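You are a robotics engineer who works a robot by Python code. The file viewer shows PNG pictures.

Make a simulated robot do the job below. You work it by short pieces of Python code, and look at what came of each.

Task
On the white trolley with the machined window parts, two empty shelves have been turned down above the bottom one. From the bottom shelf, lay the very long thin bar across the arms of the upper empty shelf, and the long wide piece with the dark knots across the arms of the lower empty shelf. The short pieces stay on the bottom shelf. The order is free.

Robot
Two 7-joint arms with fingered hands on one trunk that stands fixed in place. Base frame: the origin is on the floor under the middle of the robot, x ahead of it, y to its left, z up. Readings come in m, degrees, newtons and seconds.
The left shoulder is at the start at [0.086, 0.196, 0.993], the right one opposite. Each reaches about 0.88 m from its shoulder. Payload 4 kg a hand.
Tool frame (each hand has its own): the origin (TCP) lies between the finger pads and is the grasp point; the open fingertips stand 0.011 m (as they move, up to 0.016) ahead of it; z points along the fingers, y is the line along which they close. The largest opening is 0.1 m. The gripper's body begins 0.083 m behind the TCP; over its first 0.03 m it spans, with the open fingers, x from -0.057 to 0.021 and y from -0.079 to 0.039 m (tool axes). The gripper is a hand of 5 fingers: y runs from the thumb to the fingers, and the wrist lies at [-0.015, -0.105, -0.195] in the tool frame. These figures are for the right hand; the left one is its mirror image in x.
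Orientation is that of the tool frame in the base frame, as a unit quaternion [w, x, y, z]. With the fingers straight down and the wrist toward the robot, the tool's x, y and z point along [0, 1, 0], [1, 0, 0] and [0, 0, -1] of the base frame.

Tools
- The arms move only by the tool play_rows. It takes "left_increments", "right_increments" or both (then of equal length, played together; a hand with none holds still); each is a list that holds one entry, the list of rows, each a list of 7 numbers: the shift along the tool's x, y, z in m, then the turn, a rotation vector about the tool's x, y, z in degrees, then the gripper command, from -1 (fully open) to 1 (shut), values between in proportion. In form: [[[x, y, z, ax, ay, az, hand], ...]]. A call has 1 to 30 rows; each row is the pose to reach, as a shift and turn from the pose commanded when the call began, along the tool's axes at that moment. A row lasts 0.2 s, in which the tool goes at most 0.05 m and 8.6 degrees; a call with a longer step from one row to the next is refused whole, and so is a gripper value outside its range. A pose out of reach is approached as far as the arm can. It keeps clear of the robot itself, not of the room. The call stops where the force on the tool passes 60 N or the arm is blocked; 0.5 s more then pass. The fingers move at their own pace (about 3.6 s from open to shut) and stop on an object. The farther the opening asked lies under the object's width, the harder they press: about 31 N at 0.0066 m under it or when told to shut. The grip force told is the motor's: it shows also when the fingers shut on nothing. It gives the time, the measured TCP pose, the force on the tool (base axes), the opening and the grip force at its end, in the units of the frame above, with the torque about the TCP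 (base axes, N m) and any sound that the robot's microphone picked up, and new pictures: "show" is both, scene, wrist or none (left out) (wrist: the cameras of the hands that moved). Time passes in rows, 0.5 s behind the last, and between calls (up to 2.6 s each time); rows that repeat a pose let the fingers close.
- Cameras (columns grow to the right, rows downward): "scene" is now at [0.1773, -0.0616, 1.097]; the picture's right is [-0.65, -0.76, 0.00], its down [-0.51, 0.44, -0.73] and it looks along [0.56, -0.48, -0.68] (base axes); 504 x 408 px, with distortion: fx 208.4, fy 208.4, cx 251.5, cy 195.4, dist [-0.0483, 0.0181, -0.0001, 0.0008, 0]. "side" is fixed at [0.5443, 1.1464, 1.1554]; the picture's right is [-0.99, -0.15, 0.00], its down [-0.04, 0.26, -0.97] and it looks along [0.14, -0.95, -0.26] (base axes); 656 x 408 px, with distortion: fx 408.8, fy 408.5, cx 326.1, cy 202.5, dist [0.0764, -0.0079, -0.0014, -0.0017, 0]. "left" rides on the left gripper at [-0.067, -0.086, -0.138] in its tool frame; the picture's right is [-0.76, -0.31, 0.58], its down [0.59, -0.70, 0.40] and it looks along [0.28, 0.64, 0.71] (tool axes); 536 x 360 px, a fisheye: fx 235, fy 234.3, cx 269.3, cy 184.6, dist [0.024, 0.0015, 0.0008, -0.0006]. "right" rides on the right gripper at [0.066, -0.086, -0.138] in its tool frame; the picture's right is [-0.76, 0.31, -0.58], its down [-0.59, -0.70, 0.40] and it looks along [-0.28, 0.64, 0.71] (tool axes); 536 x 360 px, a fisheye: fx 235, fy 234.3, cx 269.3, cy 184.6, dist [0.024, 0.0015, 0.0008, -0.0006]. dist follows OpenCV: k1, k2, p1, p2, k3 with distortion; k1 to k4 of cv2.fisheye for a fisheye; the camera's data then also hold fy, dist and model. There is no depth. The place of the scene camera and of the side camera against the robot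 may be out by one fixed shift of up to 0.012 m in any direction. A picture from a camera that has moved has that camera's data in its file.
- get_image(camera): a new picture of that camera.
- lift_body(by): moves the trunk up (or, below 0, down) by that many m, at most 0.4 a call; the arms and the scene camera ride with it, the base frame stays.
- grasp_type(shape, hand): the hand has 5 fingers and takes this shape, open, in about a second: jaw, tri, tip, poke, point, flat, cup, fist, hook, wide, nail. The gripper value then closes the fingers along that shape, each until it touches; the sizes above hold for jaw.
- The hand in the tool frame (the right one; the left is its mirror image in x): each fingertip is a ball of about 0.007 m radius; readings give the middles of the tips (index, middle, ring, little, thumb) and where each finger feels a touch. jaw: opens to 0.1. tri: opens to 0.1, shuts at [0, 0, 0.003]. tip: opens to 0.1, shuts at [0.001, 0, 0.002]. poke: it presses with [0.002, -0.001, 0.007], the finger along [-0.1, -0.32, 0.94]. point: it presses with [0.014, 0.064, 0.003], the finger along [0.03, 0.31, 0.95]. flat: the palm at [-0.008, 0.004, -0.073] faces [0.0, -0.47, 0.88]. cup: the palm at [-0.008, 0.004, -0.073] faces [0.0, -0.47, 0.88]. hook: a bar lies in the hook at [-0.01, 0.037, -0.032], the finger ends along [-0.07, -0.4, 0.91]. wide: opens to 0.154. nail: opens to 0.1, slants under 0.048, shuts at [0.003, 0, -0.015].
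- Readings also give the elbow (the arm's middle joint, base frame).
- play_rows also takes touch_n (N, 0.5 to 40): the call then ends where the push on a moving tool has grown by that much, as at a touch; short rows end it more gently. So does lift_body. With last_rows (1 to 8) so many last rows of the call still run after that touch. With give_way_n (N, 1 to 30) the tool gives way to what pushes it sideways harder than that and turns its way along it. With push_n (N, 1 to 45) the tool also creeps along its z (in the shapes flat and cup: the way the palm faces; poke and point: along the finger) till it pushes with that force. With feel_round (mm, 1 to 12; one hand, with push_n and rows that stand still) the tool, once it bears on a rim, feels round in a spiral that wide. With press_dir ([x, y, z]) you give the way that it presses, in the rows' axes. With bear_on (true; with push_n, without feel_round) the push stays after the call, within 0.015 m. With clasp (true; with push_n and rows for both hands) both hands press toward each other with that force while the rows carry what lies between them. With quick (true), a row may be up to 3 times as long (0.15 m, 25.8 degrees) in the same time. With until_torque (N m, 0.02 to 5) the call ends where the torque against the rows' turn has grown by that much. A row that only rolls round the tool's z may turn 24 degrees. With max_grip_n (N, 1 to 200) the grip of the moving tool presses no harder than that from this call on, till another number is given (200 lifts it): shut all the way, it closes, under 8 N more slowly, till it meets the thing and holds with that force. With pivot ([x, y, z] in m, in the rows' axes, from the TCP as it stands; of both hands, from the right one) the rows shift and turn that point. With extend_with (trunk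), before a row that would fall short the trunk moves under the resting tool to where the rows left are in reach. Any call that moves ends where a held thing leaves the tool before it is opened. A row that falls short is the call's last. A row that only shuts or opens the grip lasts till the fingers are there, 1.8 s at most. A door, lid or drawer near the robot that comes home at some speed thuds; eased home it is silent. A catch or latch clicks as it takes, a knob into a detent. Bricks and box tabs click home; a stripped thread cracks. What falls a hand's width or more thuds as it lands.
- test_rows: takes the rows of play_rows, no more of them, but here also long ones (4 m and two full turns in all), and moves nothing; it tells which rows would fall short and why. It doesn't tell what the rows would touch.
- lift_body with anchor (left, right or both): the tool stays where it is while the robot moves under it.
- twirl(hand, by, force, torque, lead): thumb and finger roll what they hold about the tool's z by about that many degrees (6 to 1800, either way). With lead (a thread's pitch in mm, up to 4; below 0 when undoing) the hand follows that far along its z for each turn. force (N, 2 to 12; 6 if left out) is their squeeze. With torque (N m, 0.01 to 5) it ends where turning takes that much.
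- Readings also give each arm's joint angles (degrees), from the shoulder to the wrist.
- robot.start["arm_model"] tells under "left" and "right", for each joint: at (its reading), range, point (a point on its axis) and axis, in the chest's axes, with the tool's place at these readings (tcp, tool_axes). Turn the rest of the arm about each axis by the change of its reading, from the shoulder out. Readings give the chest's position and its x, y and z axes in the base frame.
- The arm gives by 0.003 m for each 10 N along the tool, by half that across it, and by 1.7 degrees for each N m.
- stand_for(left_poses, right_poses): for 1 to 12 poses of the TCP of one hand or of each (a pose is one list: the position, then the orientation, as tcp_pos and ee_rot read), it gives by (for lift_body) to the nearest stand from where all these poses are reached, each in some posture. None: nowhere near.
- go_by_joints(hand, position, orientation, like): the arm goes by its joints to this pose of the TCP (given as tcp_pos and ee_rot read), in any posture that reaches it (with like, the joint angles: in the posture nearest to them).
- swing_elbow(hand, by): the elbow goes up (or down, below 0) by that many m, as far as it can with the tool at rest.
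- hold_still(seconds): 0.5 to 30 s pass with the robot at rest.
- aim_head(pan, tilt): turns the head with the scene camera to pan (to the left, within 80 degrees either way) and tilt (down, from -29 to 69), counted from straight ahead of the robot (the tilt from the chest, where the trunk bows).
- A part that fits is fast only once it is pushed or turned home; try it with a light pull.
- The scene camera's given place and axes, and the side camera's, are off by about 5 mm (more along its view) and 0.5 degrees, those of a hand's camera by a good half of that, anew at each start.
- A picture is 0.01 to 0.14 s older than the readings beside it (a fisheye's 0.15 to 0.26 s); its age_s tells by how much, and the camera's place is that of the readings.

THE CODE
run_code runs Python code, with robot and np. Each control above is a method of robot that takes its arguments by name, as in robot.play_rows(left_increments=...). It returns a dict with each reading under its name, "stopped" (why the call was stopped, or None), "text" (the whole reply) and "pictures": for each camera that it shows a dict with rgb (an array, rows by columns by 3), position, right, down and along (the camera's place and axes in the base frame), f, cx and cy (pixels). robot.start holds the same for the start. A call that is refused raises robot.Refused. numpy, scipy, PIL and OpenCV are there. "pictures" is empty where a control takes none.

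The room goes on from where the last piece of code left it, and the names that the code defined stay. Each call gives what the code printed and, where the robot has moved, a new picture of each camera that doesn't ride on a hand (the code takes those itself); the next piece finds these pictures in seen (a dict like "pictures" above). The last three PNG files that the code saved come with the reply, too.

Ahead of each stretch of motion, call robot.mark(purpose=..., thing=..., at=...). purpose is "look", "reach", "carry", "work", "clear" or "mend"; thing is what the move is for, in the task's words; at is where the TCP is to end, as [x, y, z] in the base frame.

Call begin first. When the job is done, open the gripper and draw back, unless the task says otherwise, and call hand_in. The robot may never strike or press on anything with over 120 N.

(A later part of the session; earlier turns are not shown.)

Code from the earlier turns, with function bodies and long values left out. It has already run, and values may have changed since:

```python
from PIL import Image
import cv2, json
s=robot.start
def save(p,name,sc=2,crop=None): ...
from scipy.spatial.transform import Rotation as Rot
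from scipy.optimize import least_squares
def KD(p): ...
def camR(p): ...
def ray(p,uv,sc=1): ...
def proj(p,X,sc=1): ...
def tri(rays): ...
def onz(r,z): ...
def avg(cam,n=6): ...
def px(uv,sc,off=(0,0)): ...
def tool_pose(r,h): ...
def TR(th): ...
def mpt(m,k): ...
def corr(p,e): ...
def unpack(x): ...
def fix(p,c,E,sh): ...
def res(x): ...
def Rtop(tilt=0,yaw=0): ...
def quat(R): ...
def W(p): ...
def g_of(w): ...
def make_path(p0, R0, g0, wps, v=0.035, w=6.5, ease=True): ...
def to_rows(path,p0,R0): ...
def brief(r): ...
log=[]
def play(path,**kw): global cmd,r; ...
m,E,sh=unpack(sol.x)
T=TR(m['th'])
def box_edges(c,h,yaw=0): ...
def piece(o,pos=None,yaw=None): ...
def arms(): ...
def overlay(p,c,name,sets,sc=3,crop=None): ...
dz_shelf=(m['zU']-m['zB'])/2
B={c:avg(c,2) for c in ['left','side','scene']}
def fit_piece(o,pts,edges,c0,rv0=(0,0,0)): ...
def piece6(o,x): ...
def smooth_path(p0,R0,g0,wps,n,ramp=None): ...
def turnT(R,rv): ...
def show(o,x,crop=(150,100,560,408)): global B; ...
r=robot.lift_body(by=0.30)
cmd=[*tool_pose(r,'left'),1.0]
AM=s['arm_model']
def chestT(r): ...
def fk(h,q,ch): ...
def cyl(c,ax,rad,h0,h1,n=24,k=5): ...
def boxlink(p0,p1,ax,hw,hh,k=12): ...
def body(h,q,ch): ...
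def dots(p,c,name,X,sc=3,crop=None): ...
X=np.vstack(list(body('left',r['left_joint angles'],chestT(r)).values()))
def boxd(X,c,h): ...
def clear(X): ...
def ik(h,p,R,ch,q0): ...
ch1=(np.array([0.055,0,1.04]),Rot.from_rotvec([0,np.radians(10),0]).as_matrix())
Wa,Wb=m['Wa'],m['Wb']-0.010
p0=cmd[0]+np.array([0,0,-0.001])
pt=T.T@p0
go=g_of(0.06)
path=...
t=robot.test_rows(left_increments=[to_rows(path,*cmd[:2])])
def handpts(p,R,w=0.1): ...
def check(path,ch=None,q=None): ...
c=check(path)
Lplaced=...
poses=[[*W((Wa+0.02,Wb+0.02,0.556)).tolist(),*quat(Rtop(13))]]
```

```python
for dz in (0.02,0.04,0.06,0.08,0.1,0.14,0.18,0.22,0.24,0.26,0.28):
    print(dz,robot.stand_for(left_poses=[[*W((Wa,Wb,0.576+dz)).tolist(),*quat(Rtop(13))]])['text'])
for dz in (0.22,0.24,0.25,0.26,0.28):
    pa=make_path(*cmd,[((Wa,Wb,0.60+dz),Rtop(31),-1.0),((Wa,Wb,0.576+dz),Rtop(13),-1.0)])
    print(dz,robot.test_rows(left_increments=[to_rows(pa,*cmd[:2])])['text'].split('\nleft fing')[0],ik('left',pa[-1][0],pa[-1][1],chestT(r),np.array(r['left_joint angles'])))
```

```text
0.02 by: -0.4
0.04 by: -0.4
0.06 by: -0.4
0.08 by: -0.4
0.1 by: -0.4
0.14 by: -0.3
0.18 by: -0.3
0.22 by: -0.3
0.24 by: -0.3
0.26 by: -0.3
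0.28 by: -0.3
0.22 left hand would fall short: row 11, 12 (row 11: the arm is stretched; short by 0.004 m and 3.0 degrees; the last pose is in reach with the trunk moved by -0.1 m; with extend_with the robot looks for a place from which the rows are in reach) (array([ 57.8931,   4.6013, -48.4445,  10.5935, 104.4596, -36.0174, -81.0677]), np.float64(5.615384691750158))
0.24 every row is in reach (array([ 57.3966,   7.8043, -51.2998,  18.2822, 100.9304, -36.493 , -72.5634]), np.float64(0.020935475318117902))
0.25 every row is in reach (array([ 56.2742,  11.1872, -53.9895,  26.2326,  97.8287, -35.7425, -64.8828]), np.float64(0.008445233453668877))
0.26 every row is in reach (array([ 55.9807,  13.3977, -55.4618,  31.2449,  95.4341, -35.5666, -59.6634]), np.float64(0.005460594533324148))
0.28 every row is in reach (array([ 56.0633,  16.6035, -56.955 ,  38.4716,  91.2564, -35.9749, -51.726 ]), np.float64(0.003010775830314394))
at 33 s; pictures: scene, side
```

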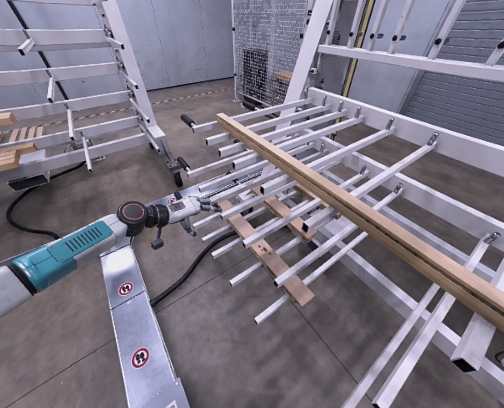

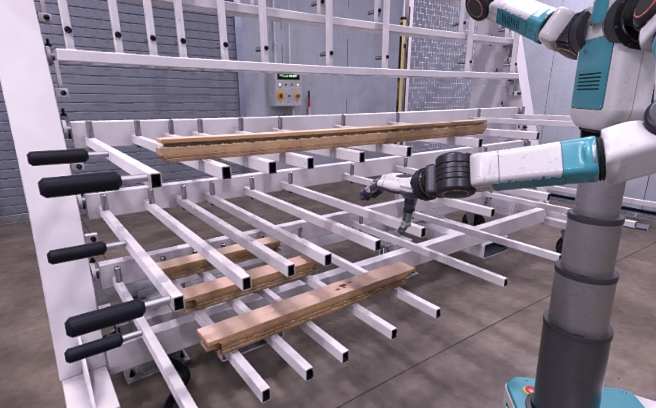

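```python
def rclear(ch=None):
    bd=body('right',r['right_joint angles'],ch or chestT(r))
    return {k:round(float(boxd(v@T,Lplaced,np.array([0.016,0.59,0.024]))),3) for k,v in bd.items() if k in('elb','upper')}, clear(bd['upper'])
c,C=chestT(r); pre=rclear((c-[0,0,0.26],C)); print(pre)
if min(pre[0].values())>0.03:
    robot.mark(purpose="reach",thing="the long wide piece with the dark knots",at=W((Wa,Wb,0.576)).tolist())
    r=robot.lift_body(by=-0.26); log.append(r); brief(r); print(rclear(),r['chest axes'],r['right_force'])
    cmd=[*tool_pose(r,'left'),-1.0]
    show('W',np.r_[m['Wa'],m['Wb'],m['Wz']-0.024,0,0,0],(150,30,600,380))
```

```text
({'elb': 0.057, 'upper': 0.038}, (np.float64(0.08023718135111571), 'U7'))
t 36.7 stopped None
 tcp(trolley) [0.2177 0.5464 0.628 ] rot vs top [ -0.2395 -29.9011   0.3255]
 F [ 0.6363 -0.0718  0.6   ] M [-0.0141  0.      0.03  ] open 0.0993 grip 0.1
 q [10.3, 41.3, -9.0, 96.6, 94.2, -39.6, -60.5] elbow [-0.2211  0.3675  0.7729] R elbow [ 0.4972 -0.1295  1.187 ] chest [0.0545, 0.0007, 1.0379]
({'elb': 0.061, 'upper': 0.032}, (np.float64(0.06262466602546332), 'U7')) [[0.9837, 0.0, -0.1798], [0.0, 1.0, 0.0], [0.1798, 0.0, 0.9837]] [0.0, -0.4, -0.2]
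at 37 s; pictures: scene, side, c1.png, c2.png, c3.png
```

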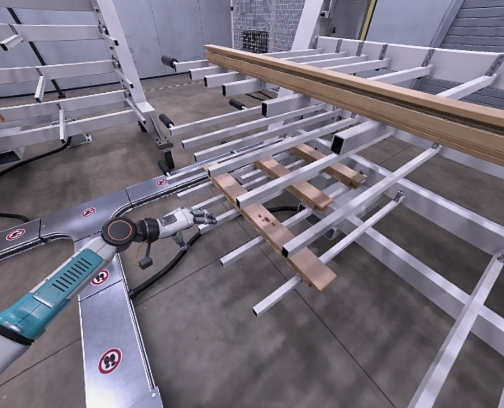

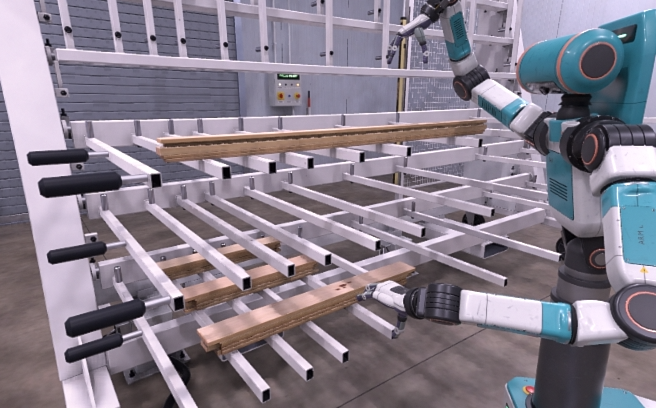

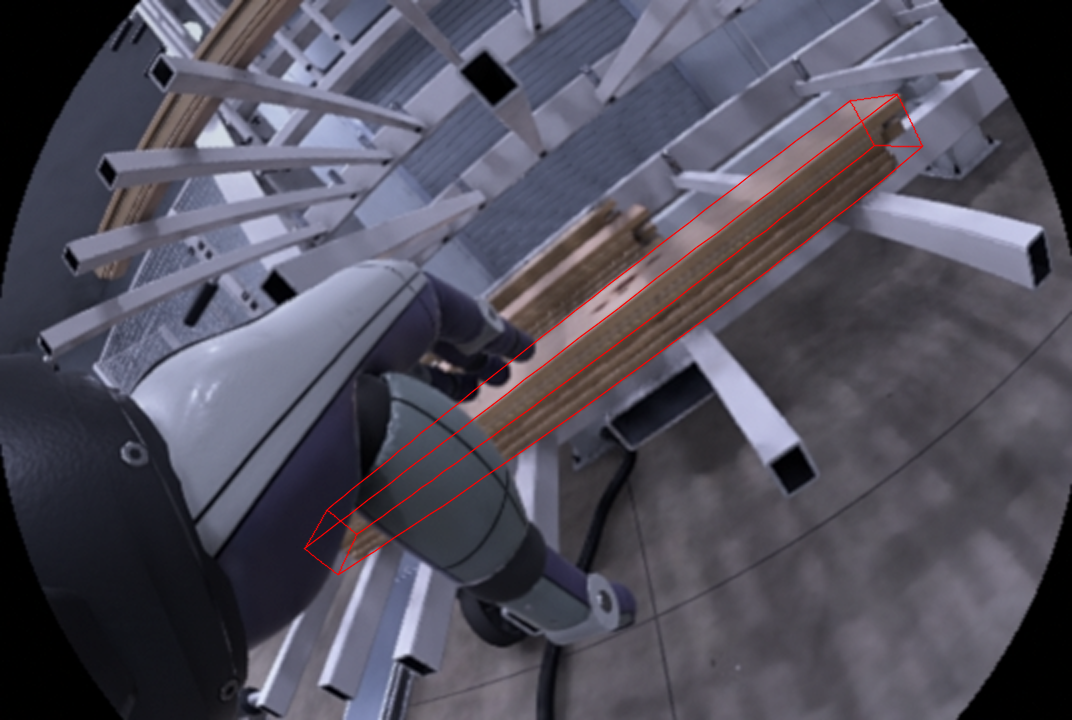

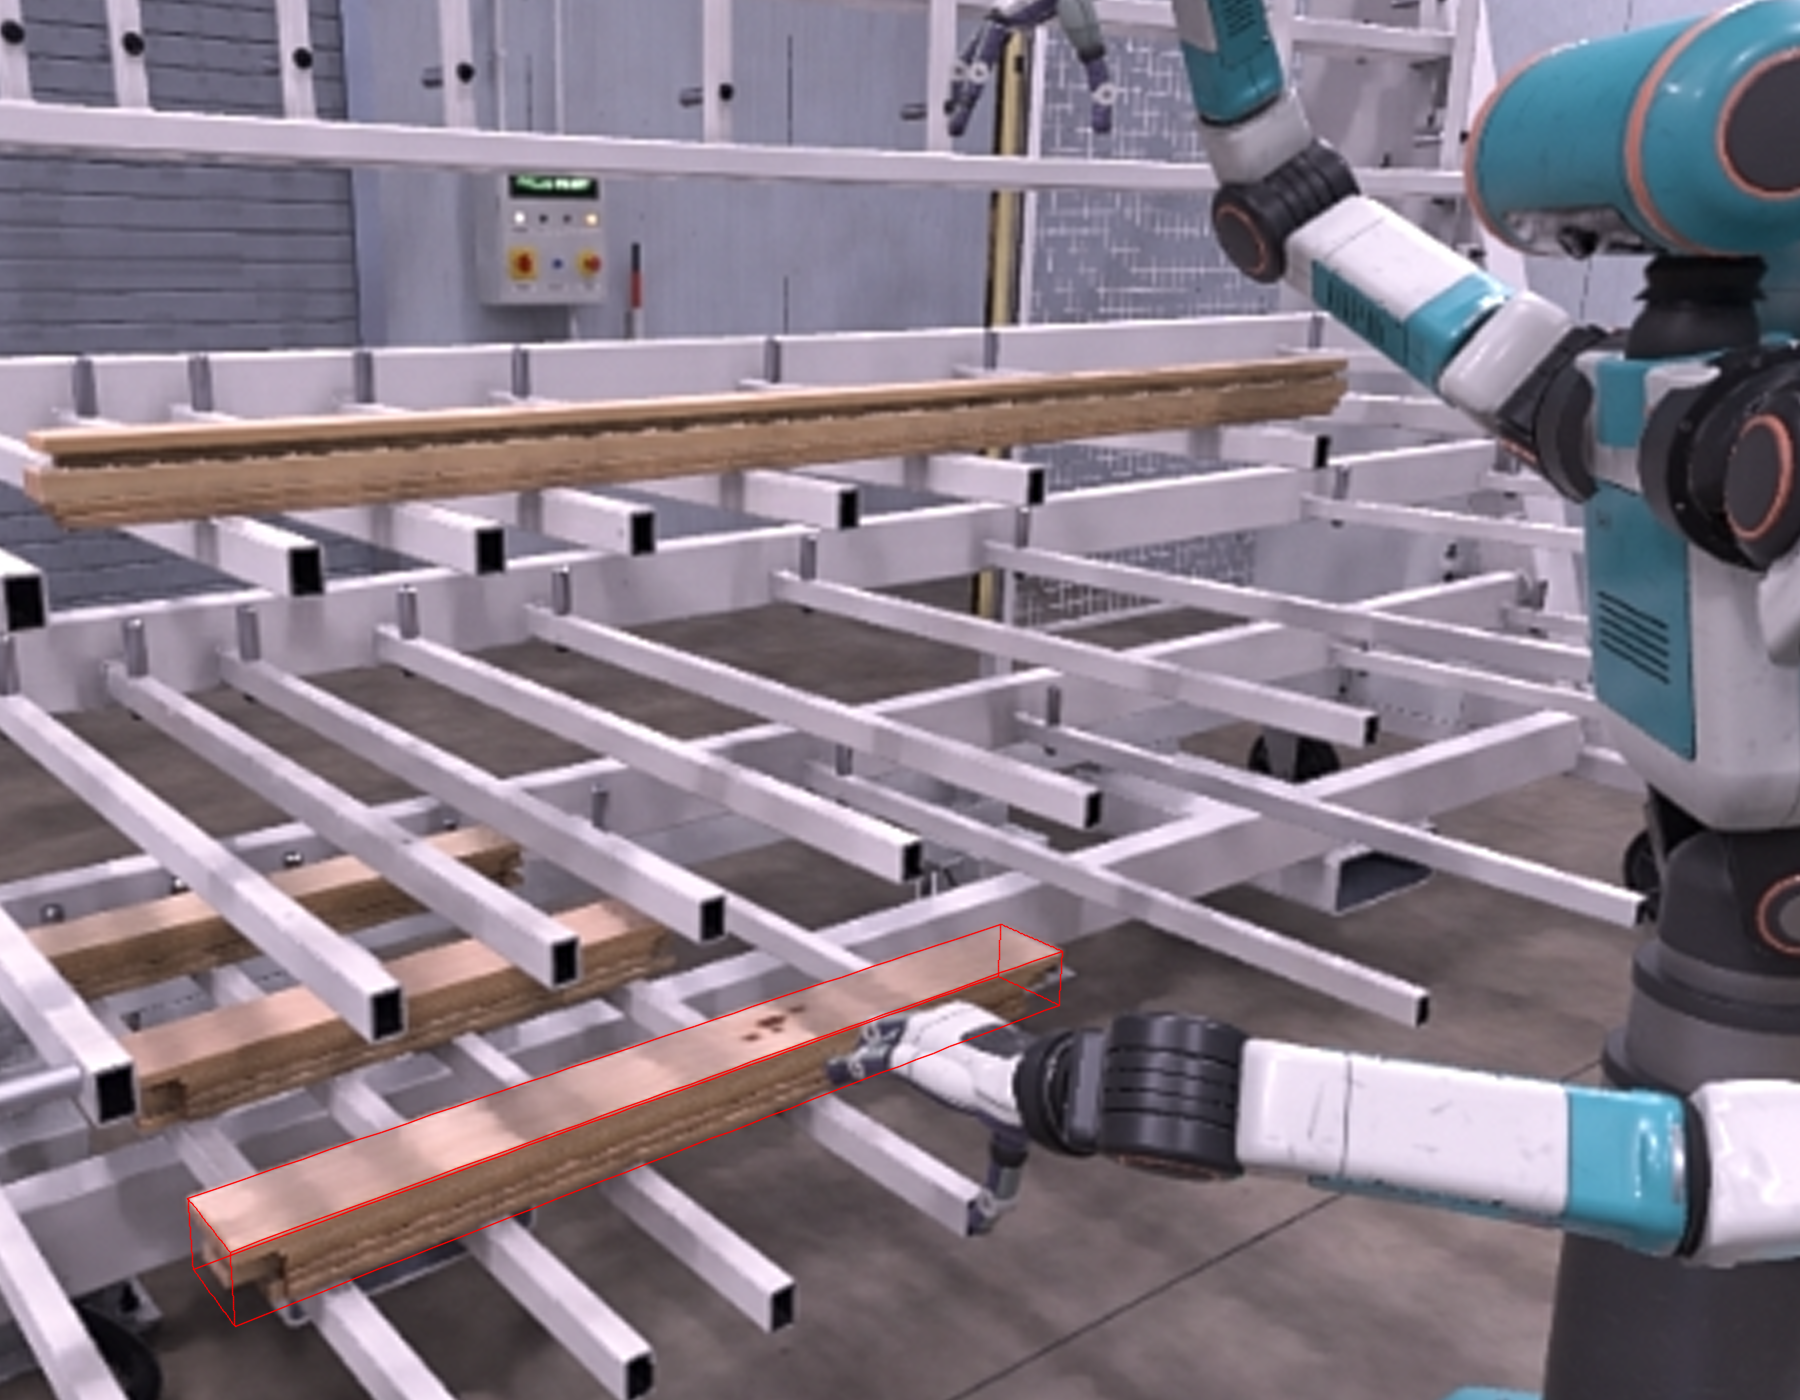

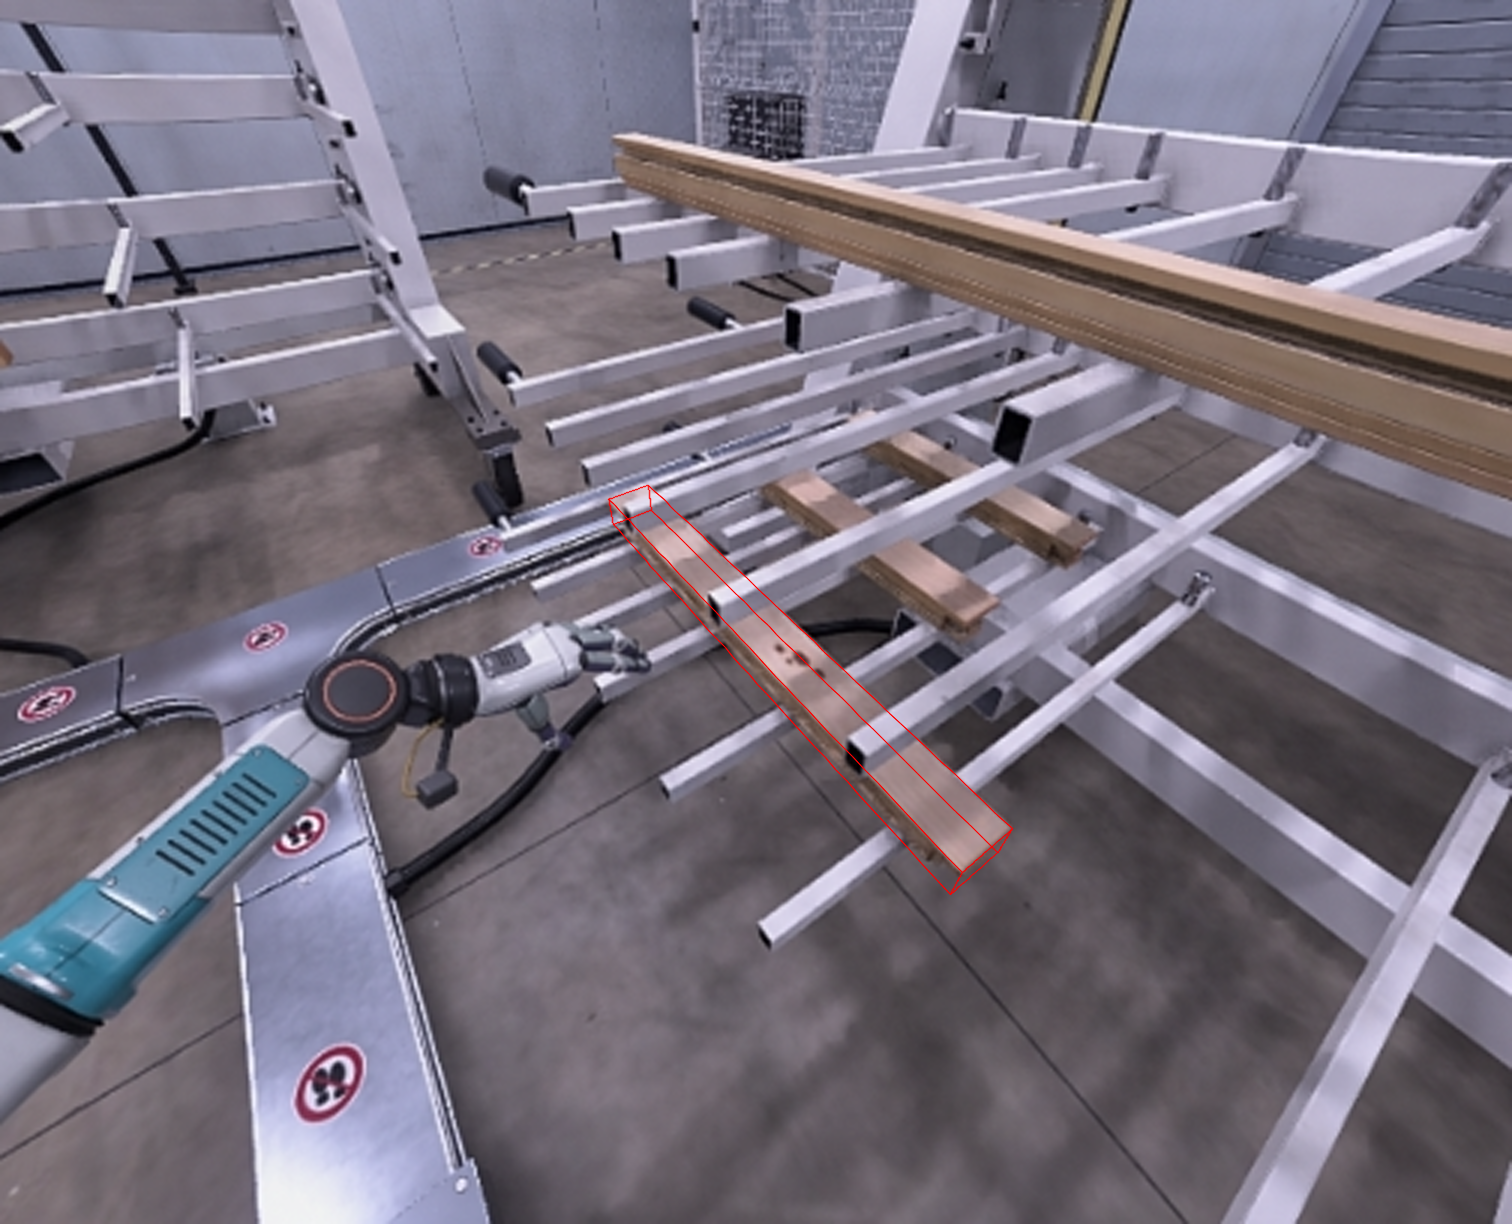

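```python
RW=Rtop(13,-1)
path=smooth_path(*cmd,[((0.34,Wb-0.003,0.622),Rtop(29),-1.0),((0.418,Wb,0.610),Rtop(25),-1.0),((Wa-0.002,Wb,0.596),Rtop(20),-1.0),((Wa,Wb,0.576),RW,-1.0)],14,4)
t=robot.test_rows(left_increments=[to_rows(path,*cmd[:2])]); print(t['text'])
c=check(path)
ft=np.array(r['left_fingertips'])
cp=[round(float(boxd((p+ft@R.T)@T,np.array([m['Wa'],m['Wb'],m['Wz']-0.024]),np.array([0.0345,0.35,0.024]))-0.007),3) for p,R,g in path]; print(cp)
if 'every row is in reach' in t['text'] and c>0.012 and min(cp)>0.007:
    play(path); print(rclear())
    print({k:clear(v) for k,v in body('left',r['left_joint angles'],chestT(r)).items()})
    show('W',np.r_[m['Wa'],m['Wb'],m['Wz']-0.024,0,0,0],(150,180,500,408))
```

```text
every row is in reach
left fingertips at the last pose, as now bent (base frame): [[0.736, 0.049, 0.588], [0.749, 0.06, 0.585], [0.761, 0.071, 0.589], [0.766, 0.088, 0.608], [0.663, 0.133, 0.559]]
[(0.085, 'M4', 'hand'), (0.075, 'M4', 'hand'), (0.065, 'M4', 'hand'), (0.057, 'M4', 'hand'), (0.043, 'M4', 'hand'), (0.039, 'M4', 'hand'), (0.038, 'M4', 'hand'), (0.035, 'M4', 'hand'), (0.033, 'M4', 'hand'), (0.032, 'M4', 'j7'), (0.029, 'M4', 'j7'), (0.026, 'M4', 'j7'), (0.022, 'M4', 'j6'), (0.02, 'M4', 'j6')] [ 49.  17. -33.  56.  65. -45. -45.]
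[0.126, 0.114, 0.096, 0.075, 0.056, 0.042, 0.036, 0.032, 0.027, 0.021, 0.014, 0.011, 0.01, 0.009]
t 40.3 stopped None
 tcp(trolley) [0.4307 0.5602 0.5765] rot vs top [ -0.0454 -13.2823  -0.9984]
 F [ 0.5657 -0.001  -0.8   ] M [-0.0141  0.0283  0.02  ] open 0.0993 grip 0.1
 q [49.4, 17.0, -33.4, 56.5, 65.6, -44.3, -45.1] elbow [0.018  0.4145 0.793 ] R elbow [ 0.4947 -0.1286  1.1863] chest [0.0545, 0.0006, 1.0378]
  left joints allow a turn about the tool's z of [30.0, -130.0]
({'elb': 0.06, 'upper': 0.031}, (np.float64(0.06247949549791977), 'U7'))
{'j6': (np.float64(0.02003458519818803), 'M4'), 'j7': (np.float64(0.024854394053795817), 'M4'), 'cam': (np.float64(0.0311523951252509), 'M5'), 'fore': (np.float64(0.051024662638950086), 'M4'), 'elb': (np.float64(0.24279478102648108), 'M5'), 'upper': (np.float64(0.2833256200109666), 'M6')}
at 40 s; pictures: scene, side, c1.png, c2.png, c3.png
```

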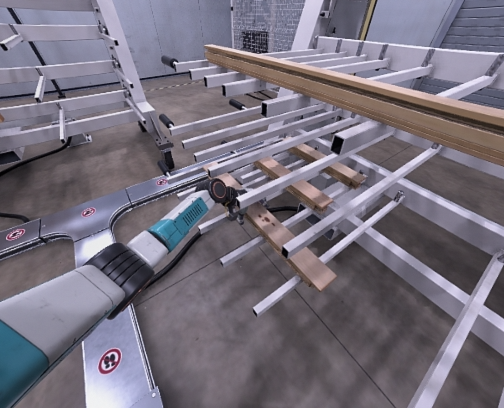

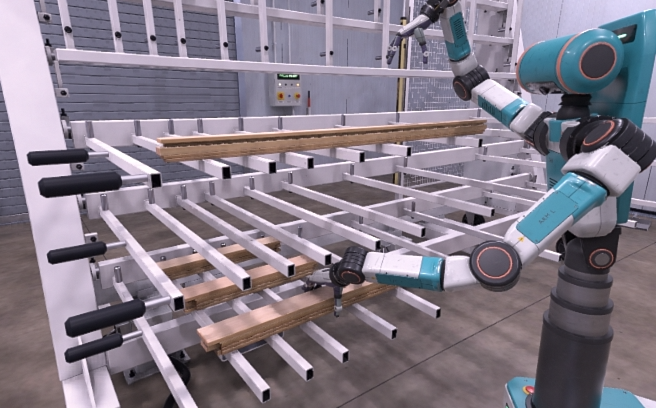

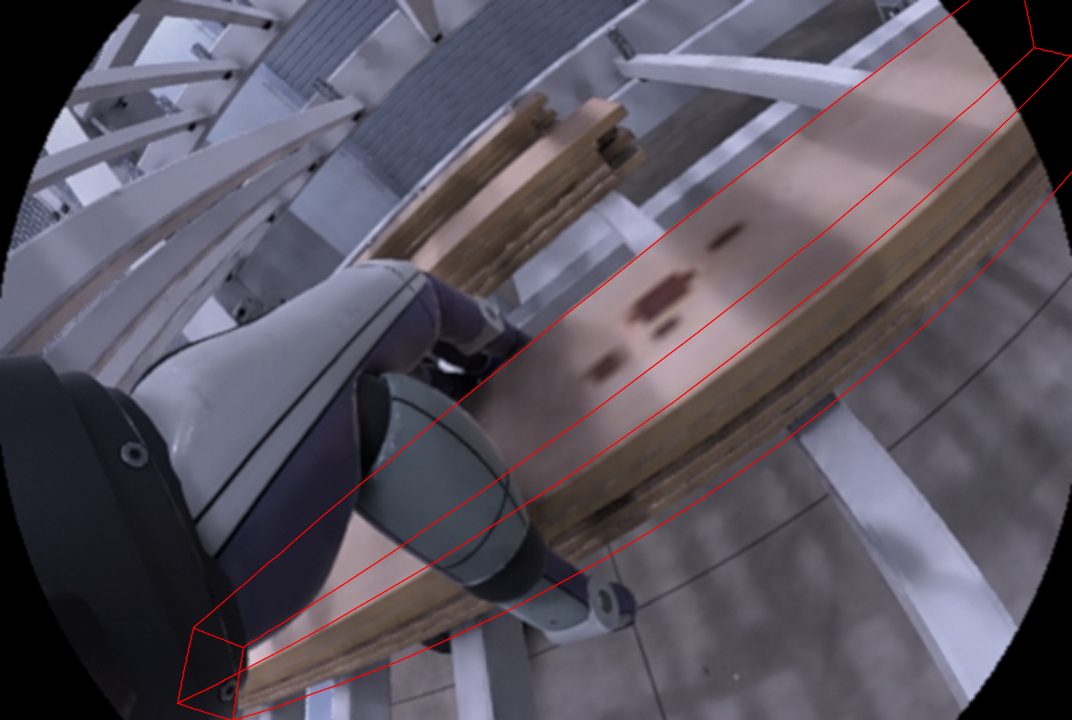

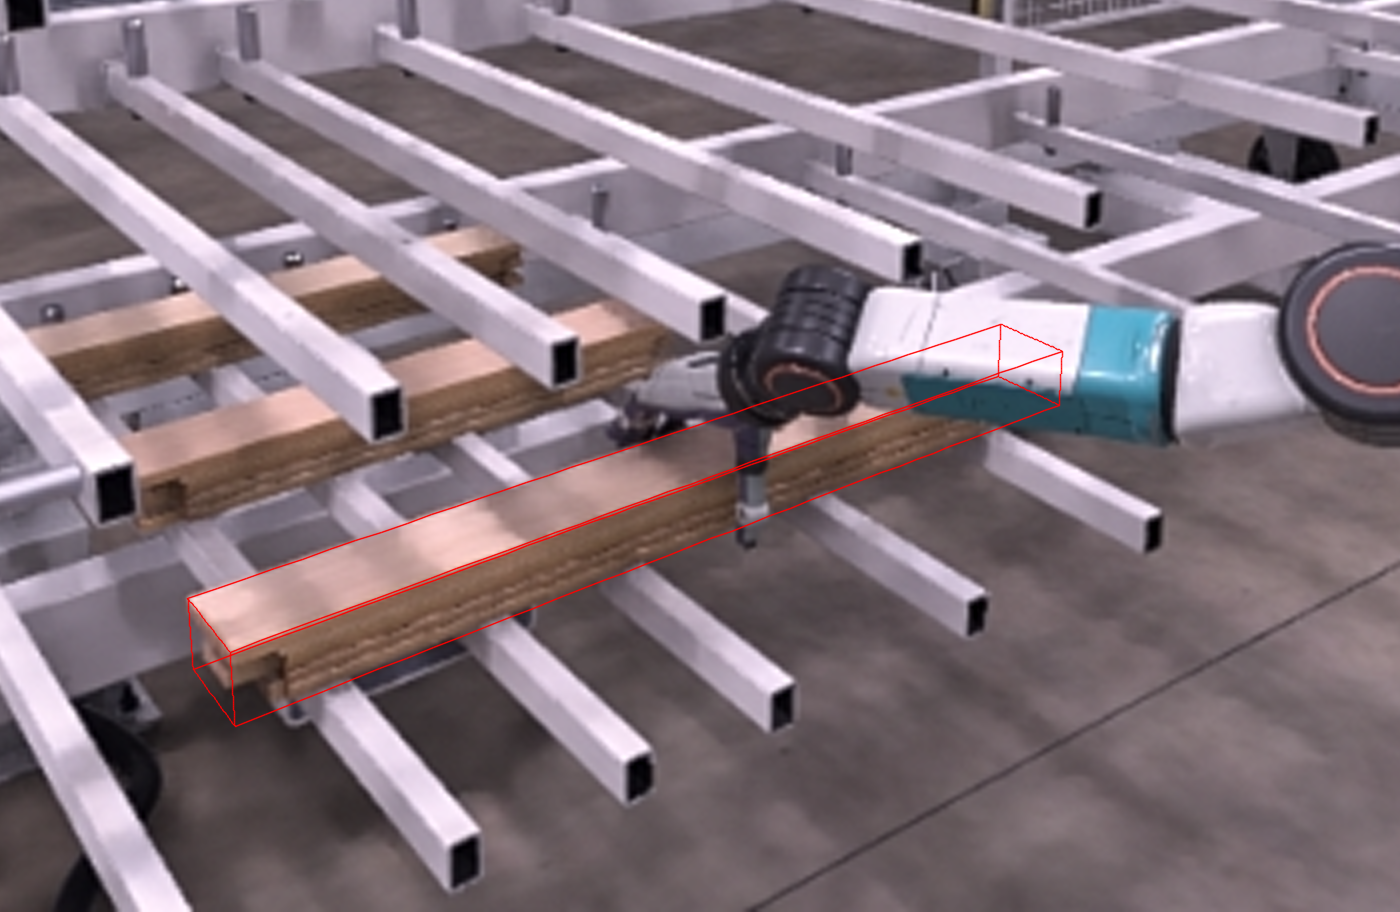

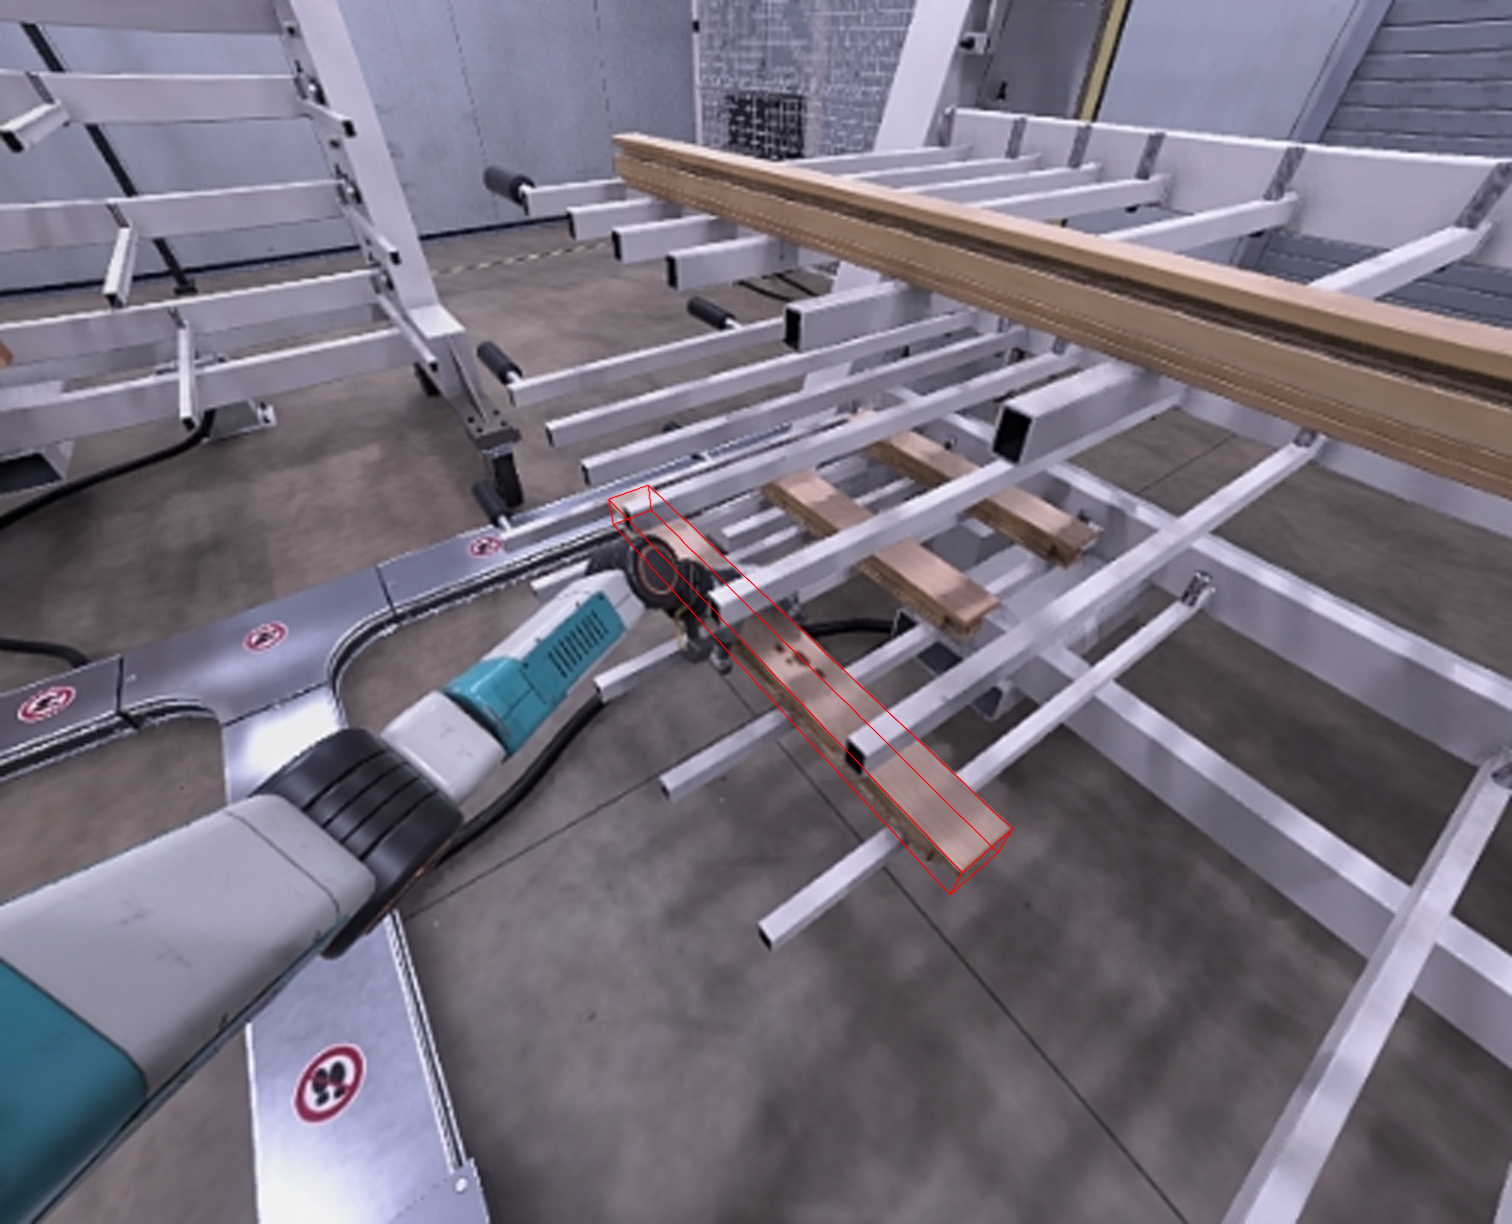

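```python
play([(cmd[0],cmd[1],1.0)]*3); print(r['left_fingertips'])
p,R=tool_pose(r,'left'); print([None if x is None else (T.T@(p+R@np.array(x))).round(4) for x in r['left_touch']])
show('W',np.r_[m['Wa'],m['Wb'],m['Wz']-0.024,0,0,0],(150,180,500,408))
```

```text
t 43.9 stopped None
 tcp(trolley) [0.4319 0.562  0.5787] rot vs top [ -0.1434 -12.6234  -1.2549]
 F [2.5463 0.4199 4.9   ] M [-0.1055  0.3184 -0.03  ] open 0.0617 grip 31.6
 q [50.1, 16.9, -33.7, 56.2, 65.0, -45.1, -44.3] elbow [0.0171 0.4143 0.7929] R elbow [ 0.4947 -0.1286  1.1863] chest [0.0543, 0.0005, 1.0378]
  left_mean force [0.71, -0.79, 1.06]
  left_touch [[-0.0073, 0.037, -0.0167], [0.011, 0.0339, -0.0056], [0.028, 0.0357, -0.0177], [0.0426, 0.0362, -0.0171], [-0.0007, -0.0301, 0.0046]]
  right_mean force [-0.03, 0.05, -0.02]
  left joints allow a turn about the tool's z of [30.0, -130.0]
[[-0.0067, 0.0465, 0.0038], [0.0116, 0.0349, 0.0038], [0.0279, 0.038, 0.0001], [0.0429, 0.0421, -0.015], [-0.001, -0.0353, 0.0036]]
[array([0.4642, 0.554 , 0.6031]), array([0.464 , 0.5723, 0.5916]), array([0.4635, 0.5893, 0.6038]), array([0.4644, 0.6039, 0.6033]), array([0.4035, 0.5619, 0.5676])]
at 44 s; pictures: scene, side, c1.png, c2.png, c3.png
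```

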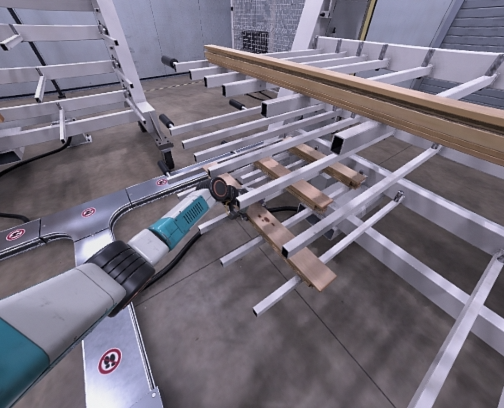

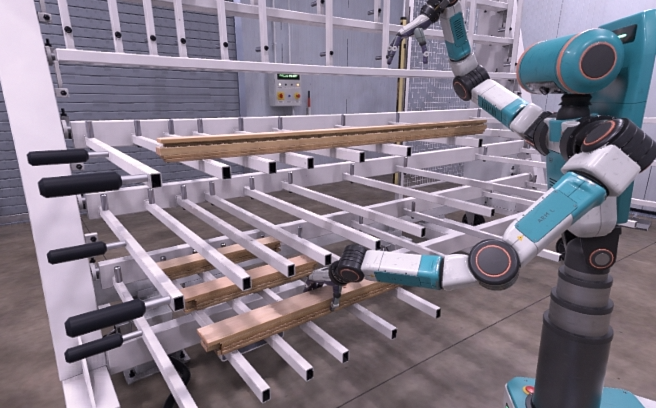

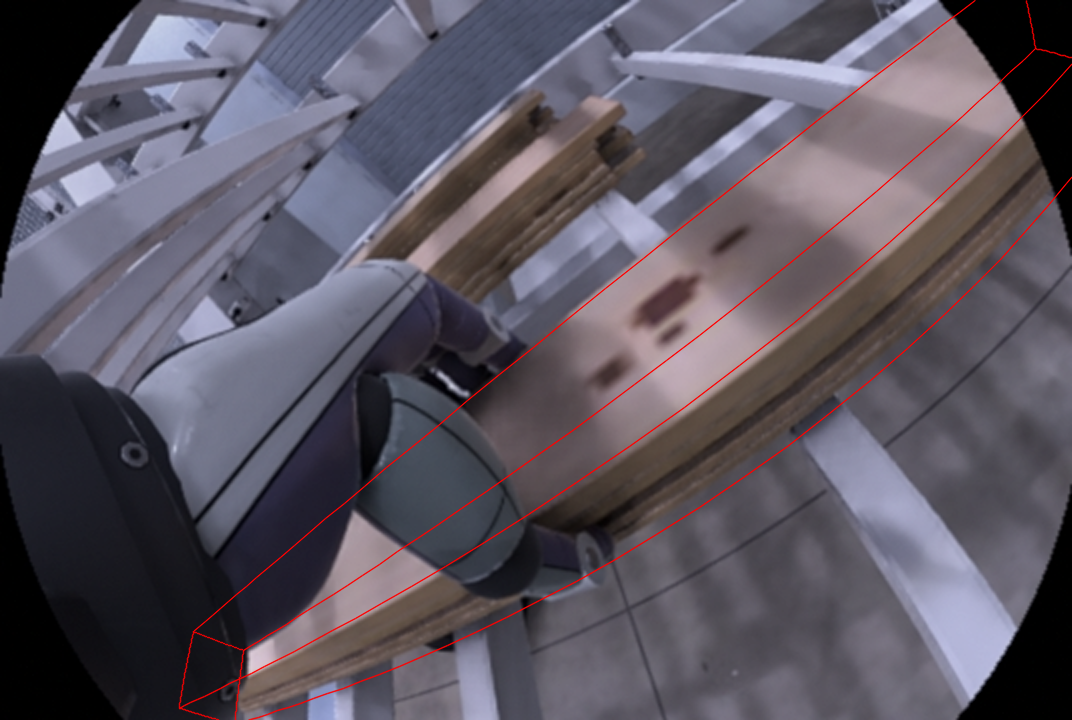

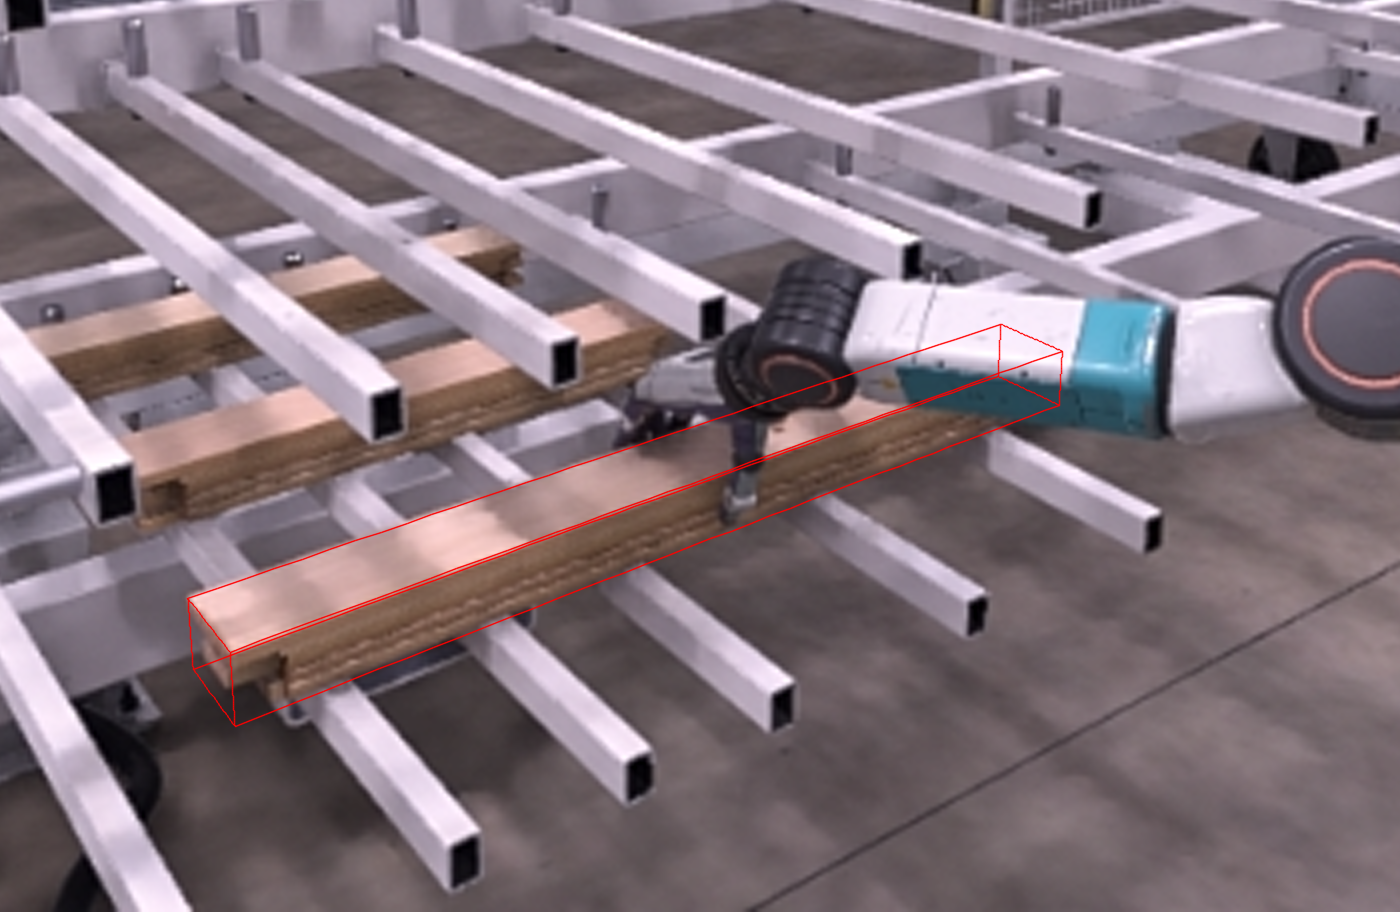

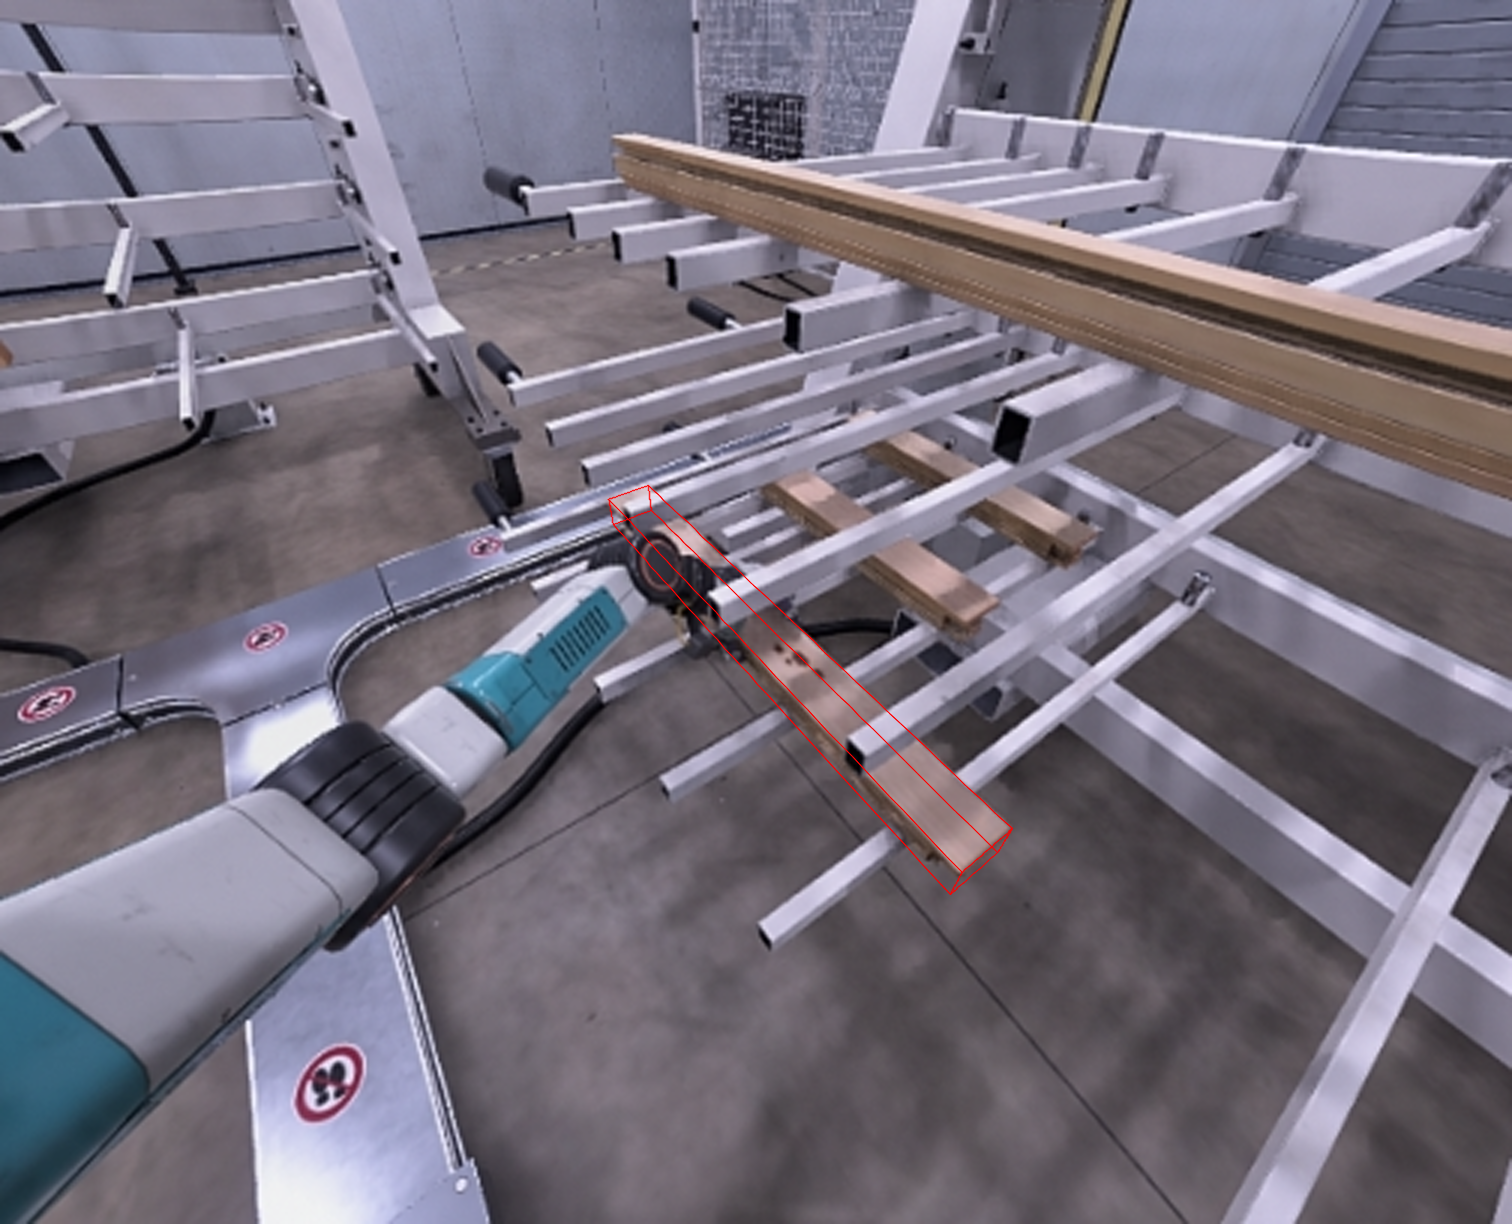

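```python
zW_place=0.578+dz_shelf
robot.mark(purpose="carry",thing="the long wide piece with the dark knots",at=W((0.44,Wb,zW_place)).tolist())
path=smooth_path(*cmd,[((Wa-0.006,Wb-0.002,0.592),RW,1.0),((Wa-0.03,Wb-0.006,0.604),RW,1.0),((Wa-0.08,Wb-0.010,0.612),RW,1.0)],10,4)
c=check(path)
if c>0.009:
    play(path); print(r['left_fingertips'])
    pt=T.T@tool_pose(r,'left')[0]
    show('W',np.r_[pt+[-0.001,0.009,0],0,0,0],(150,180,500,408))
```

```text
[(0.02, 'M4', 'j6'), (0.021, 'M4', 'j6'), (0.018, 'M5', 'cam'), (0.018, 'M5', 'cam'), (0.027, 'M5', 'cam'), (0.029, 'M4', 'hand'), (0.031, 'M4', 'hand'), (0.036, 'M4', 'hand'), (0.038, 'M4', 'hand'), (0.038, 'M4', 'hand')] [ 39.  30. -31.  81.  63. -50. -33.]
t 46.2 stopped None
 tcp(trolley) [0.3518 0.5509 0.6122] rot vs top [ -0.2136 -13.0949  -1.105 ]
 F [ 0.0706 -0.0708 -9.3   ] M [-0.0991 -0.0423  0.    ] open 0.0545 grip 30.9
 q [39.2, 29.9, -30.5, 80.8, 63.8, -49.6, -33.8] elbow [-0.077   0.4245  0.7797] R elbow [ 0.4947 -0.1286  1.1863] chest [0.0545, 0.0002, 1.0366]
  left_touch [[-0.0069, 0.0347, -0.0173], [0.0116, 0.0333, -0.0061], [0.0282, 0.0321, -0.0059], [0.0433, 0.0334, -0.0168], [-0.002, -0.0322, 0.0003]]
  left joints allow a turn about the tool's z of [90.0, -200.0]
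[[-0.0065, 0.0423, 0.0036], [0.011, 0.0325, 0.0039], [0.0276, 0.0354, 0.0001], [0.0429, 0.0398, -0.0144], [-0.0022, -0.0352, 0.0038]]
at 46 s; pictures: scene, side, c1.png, c2.png, c3.png
```

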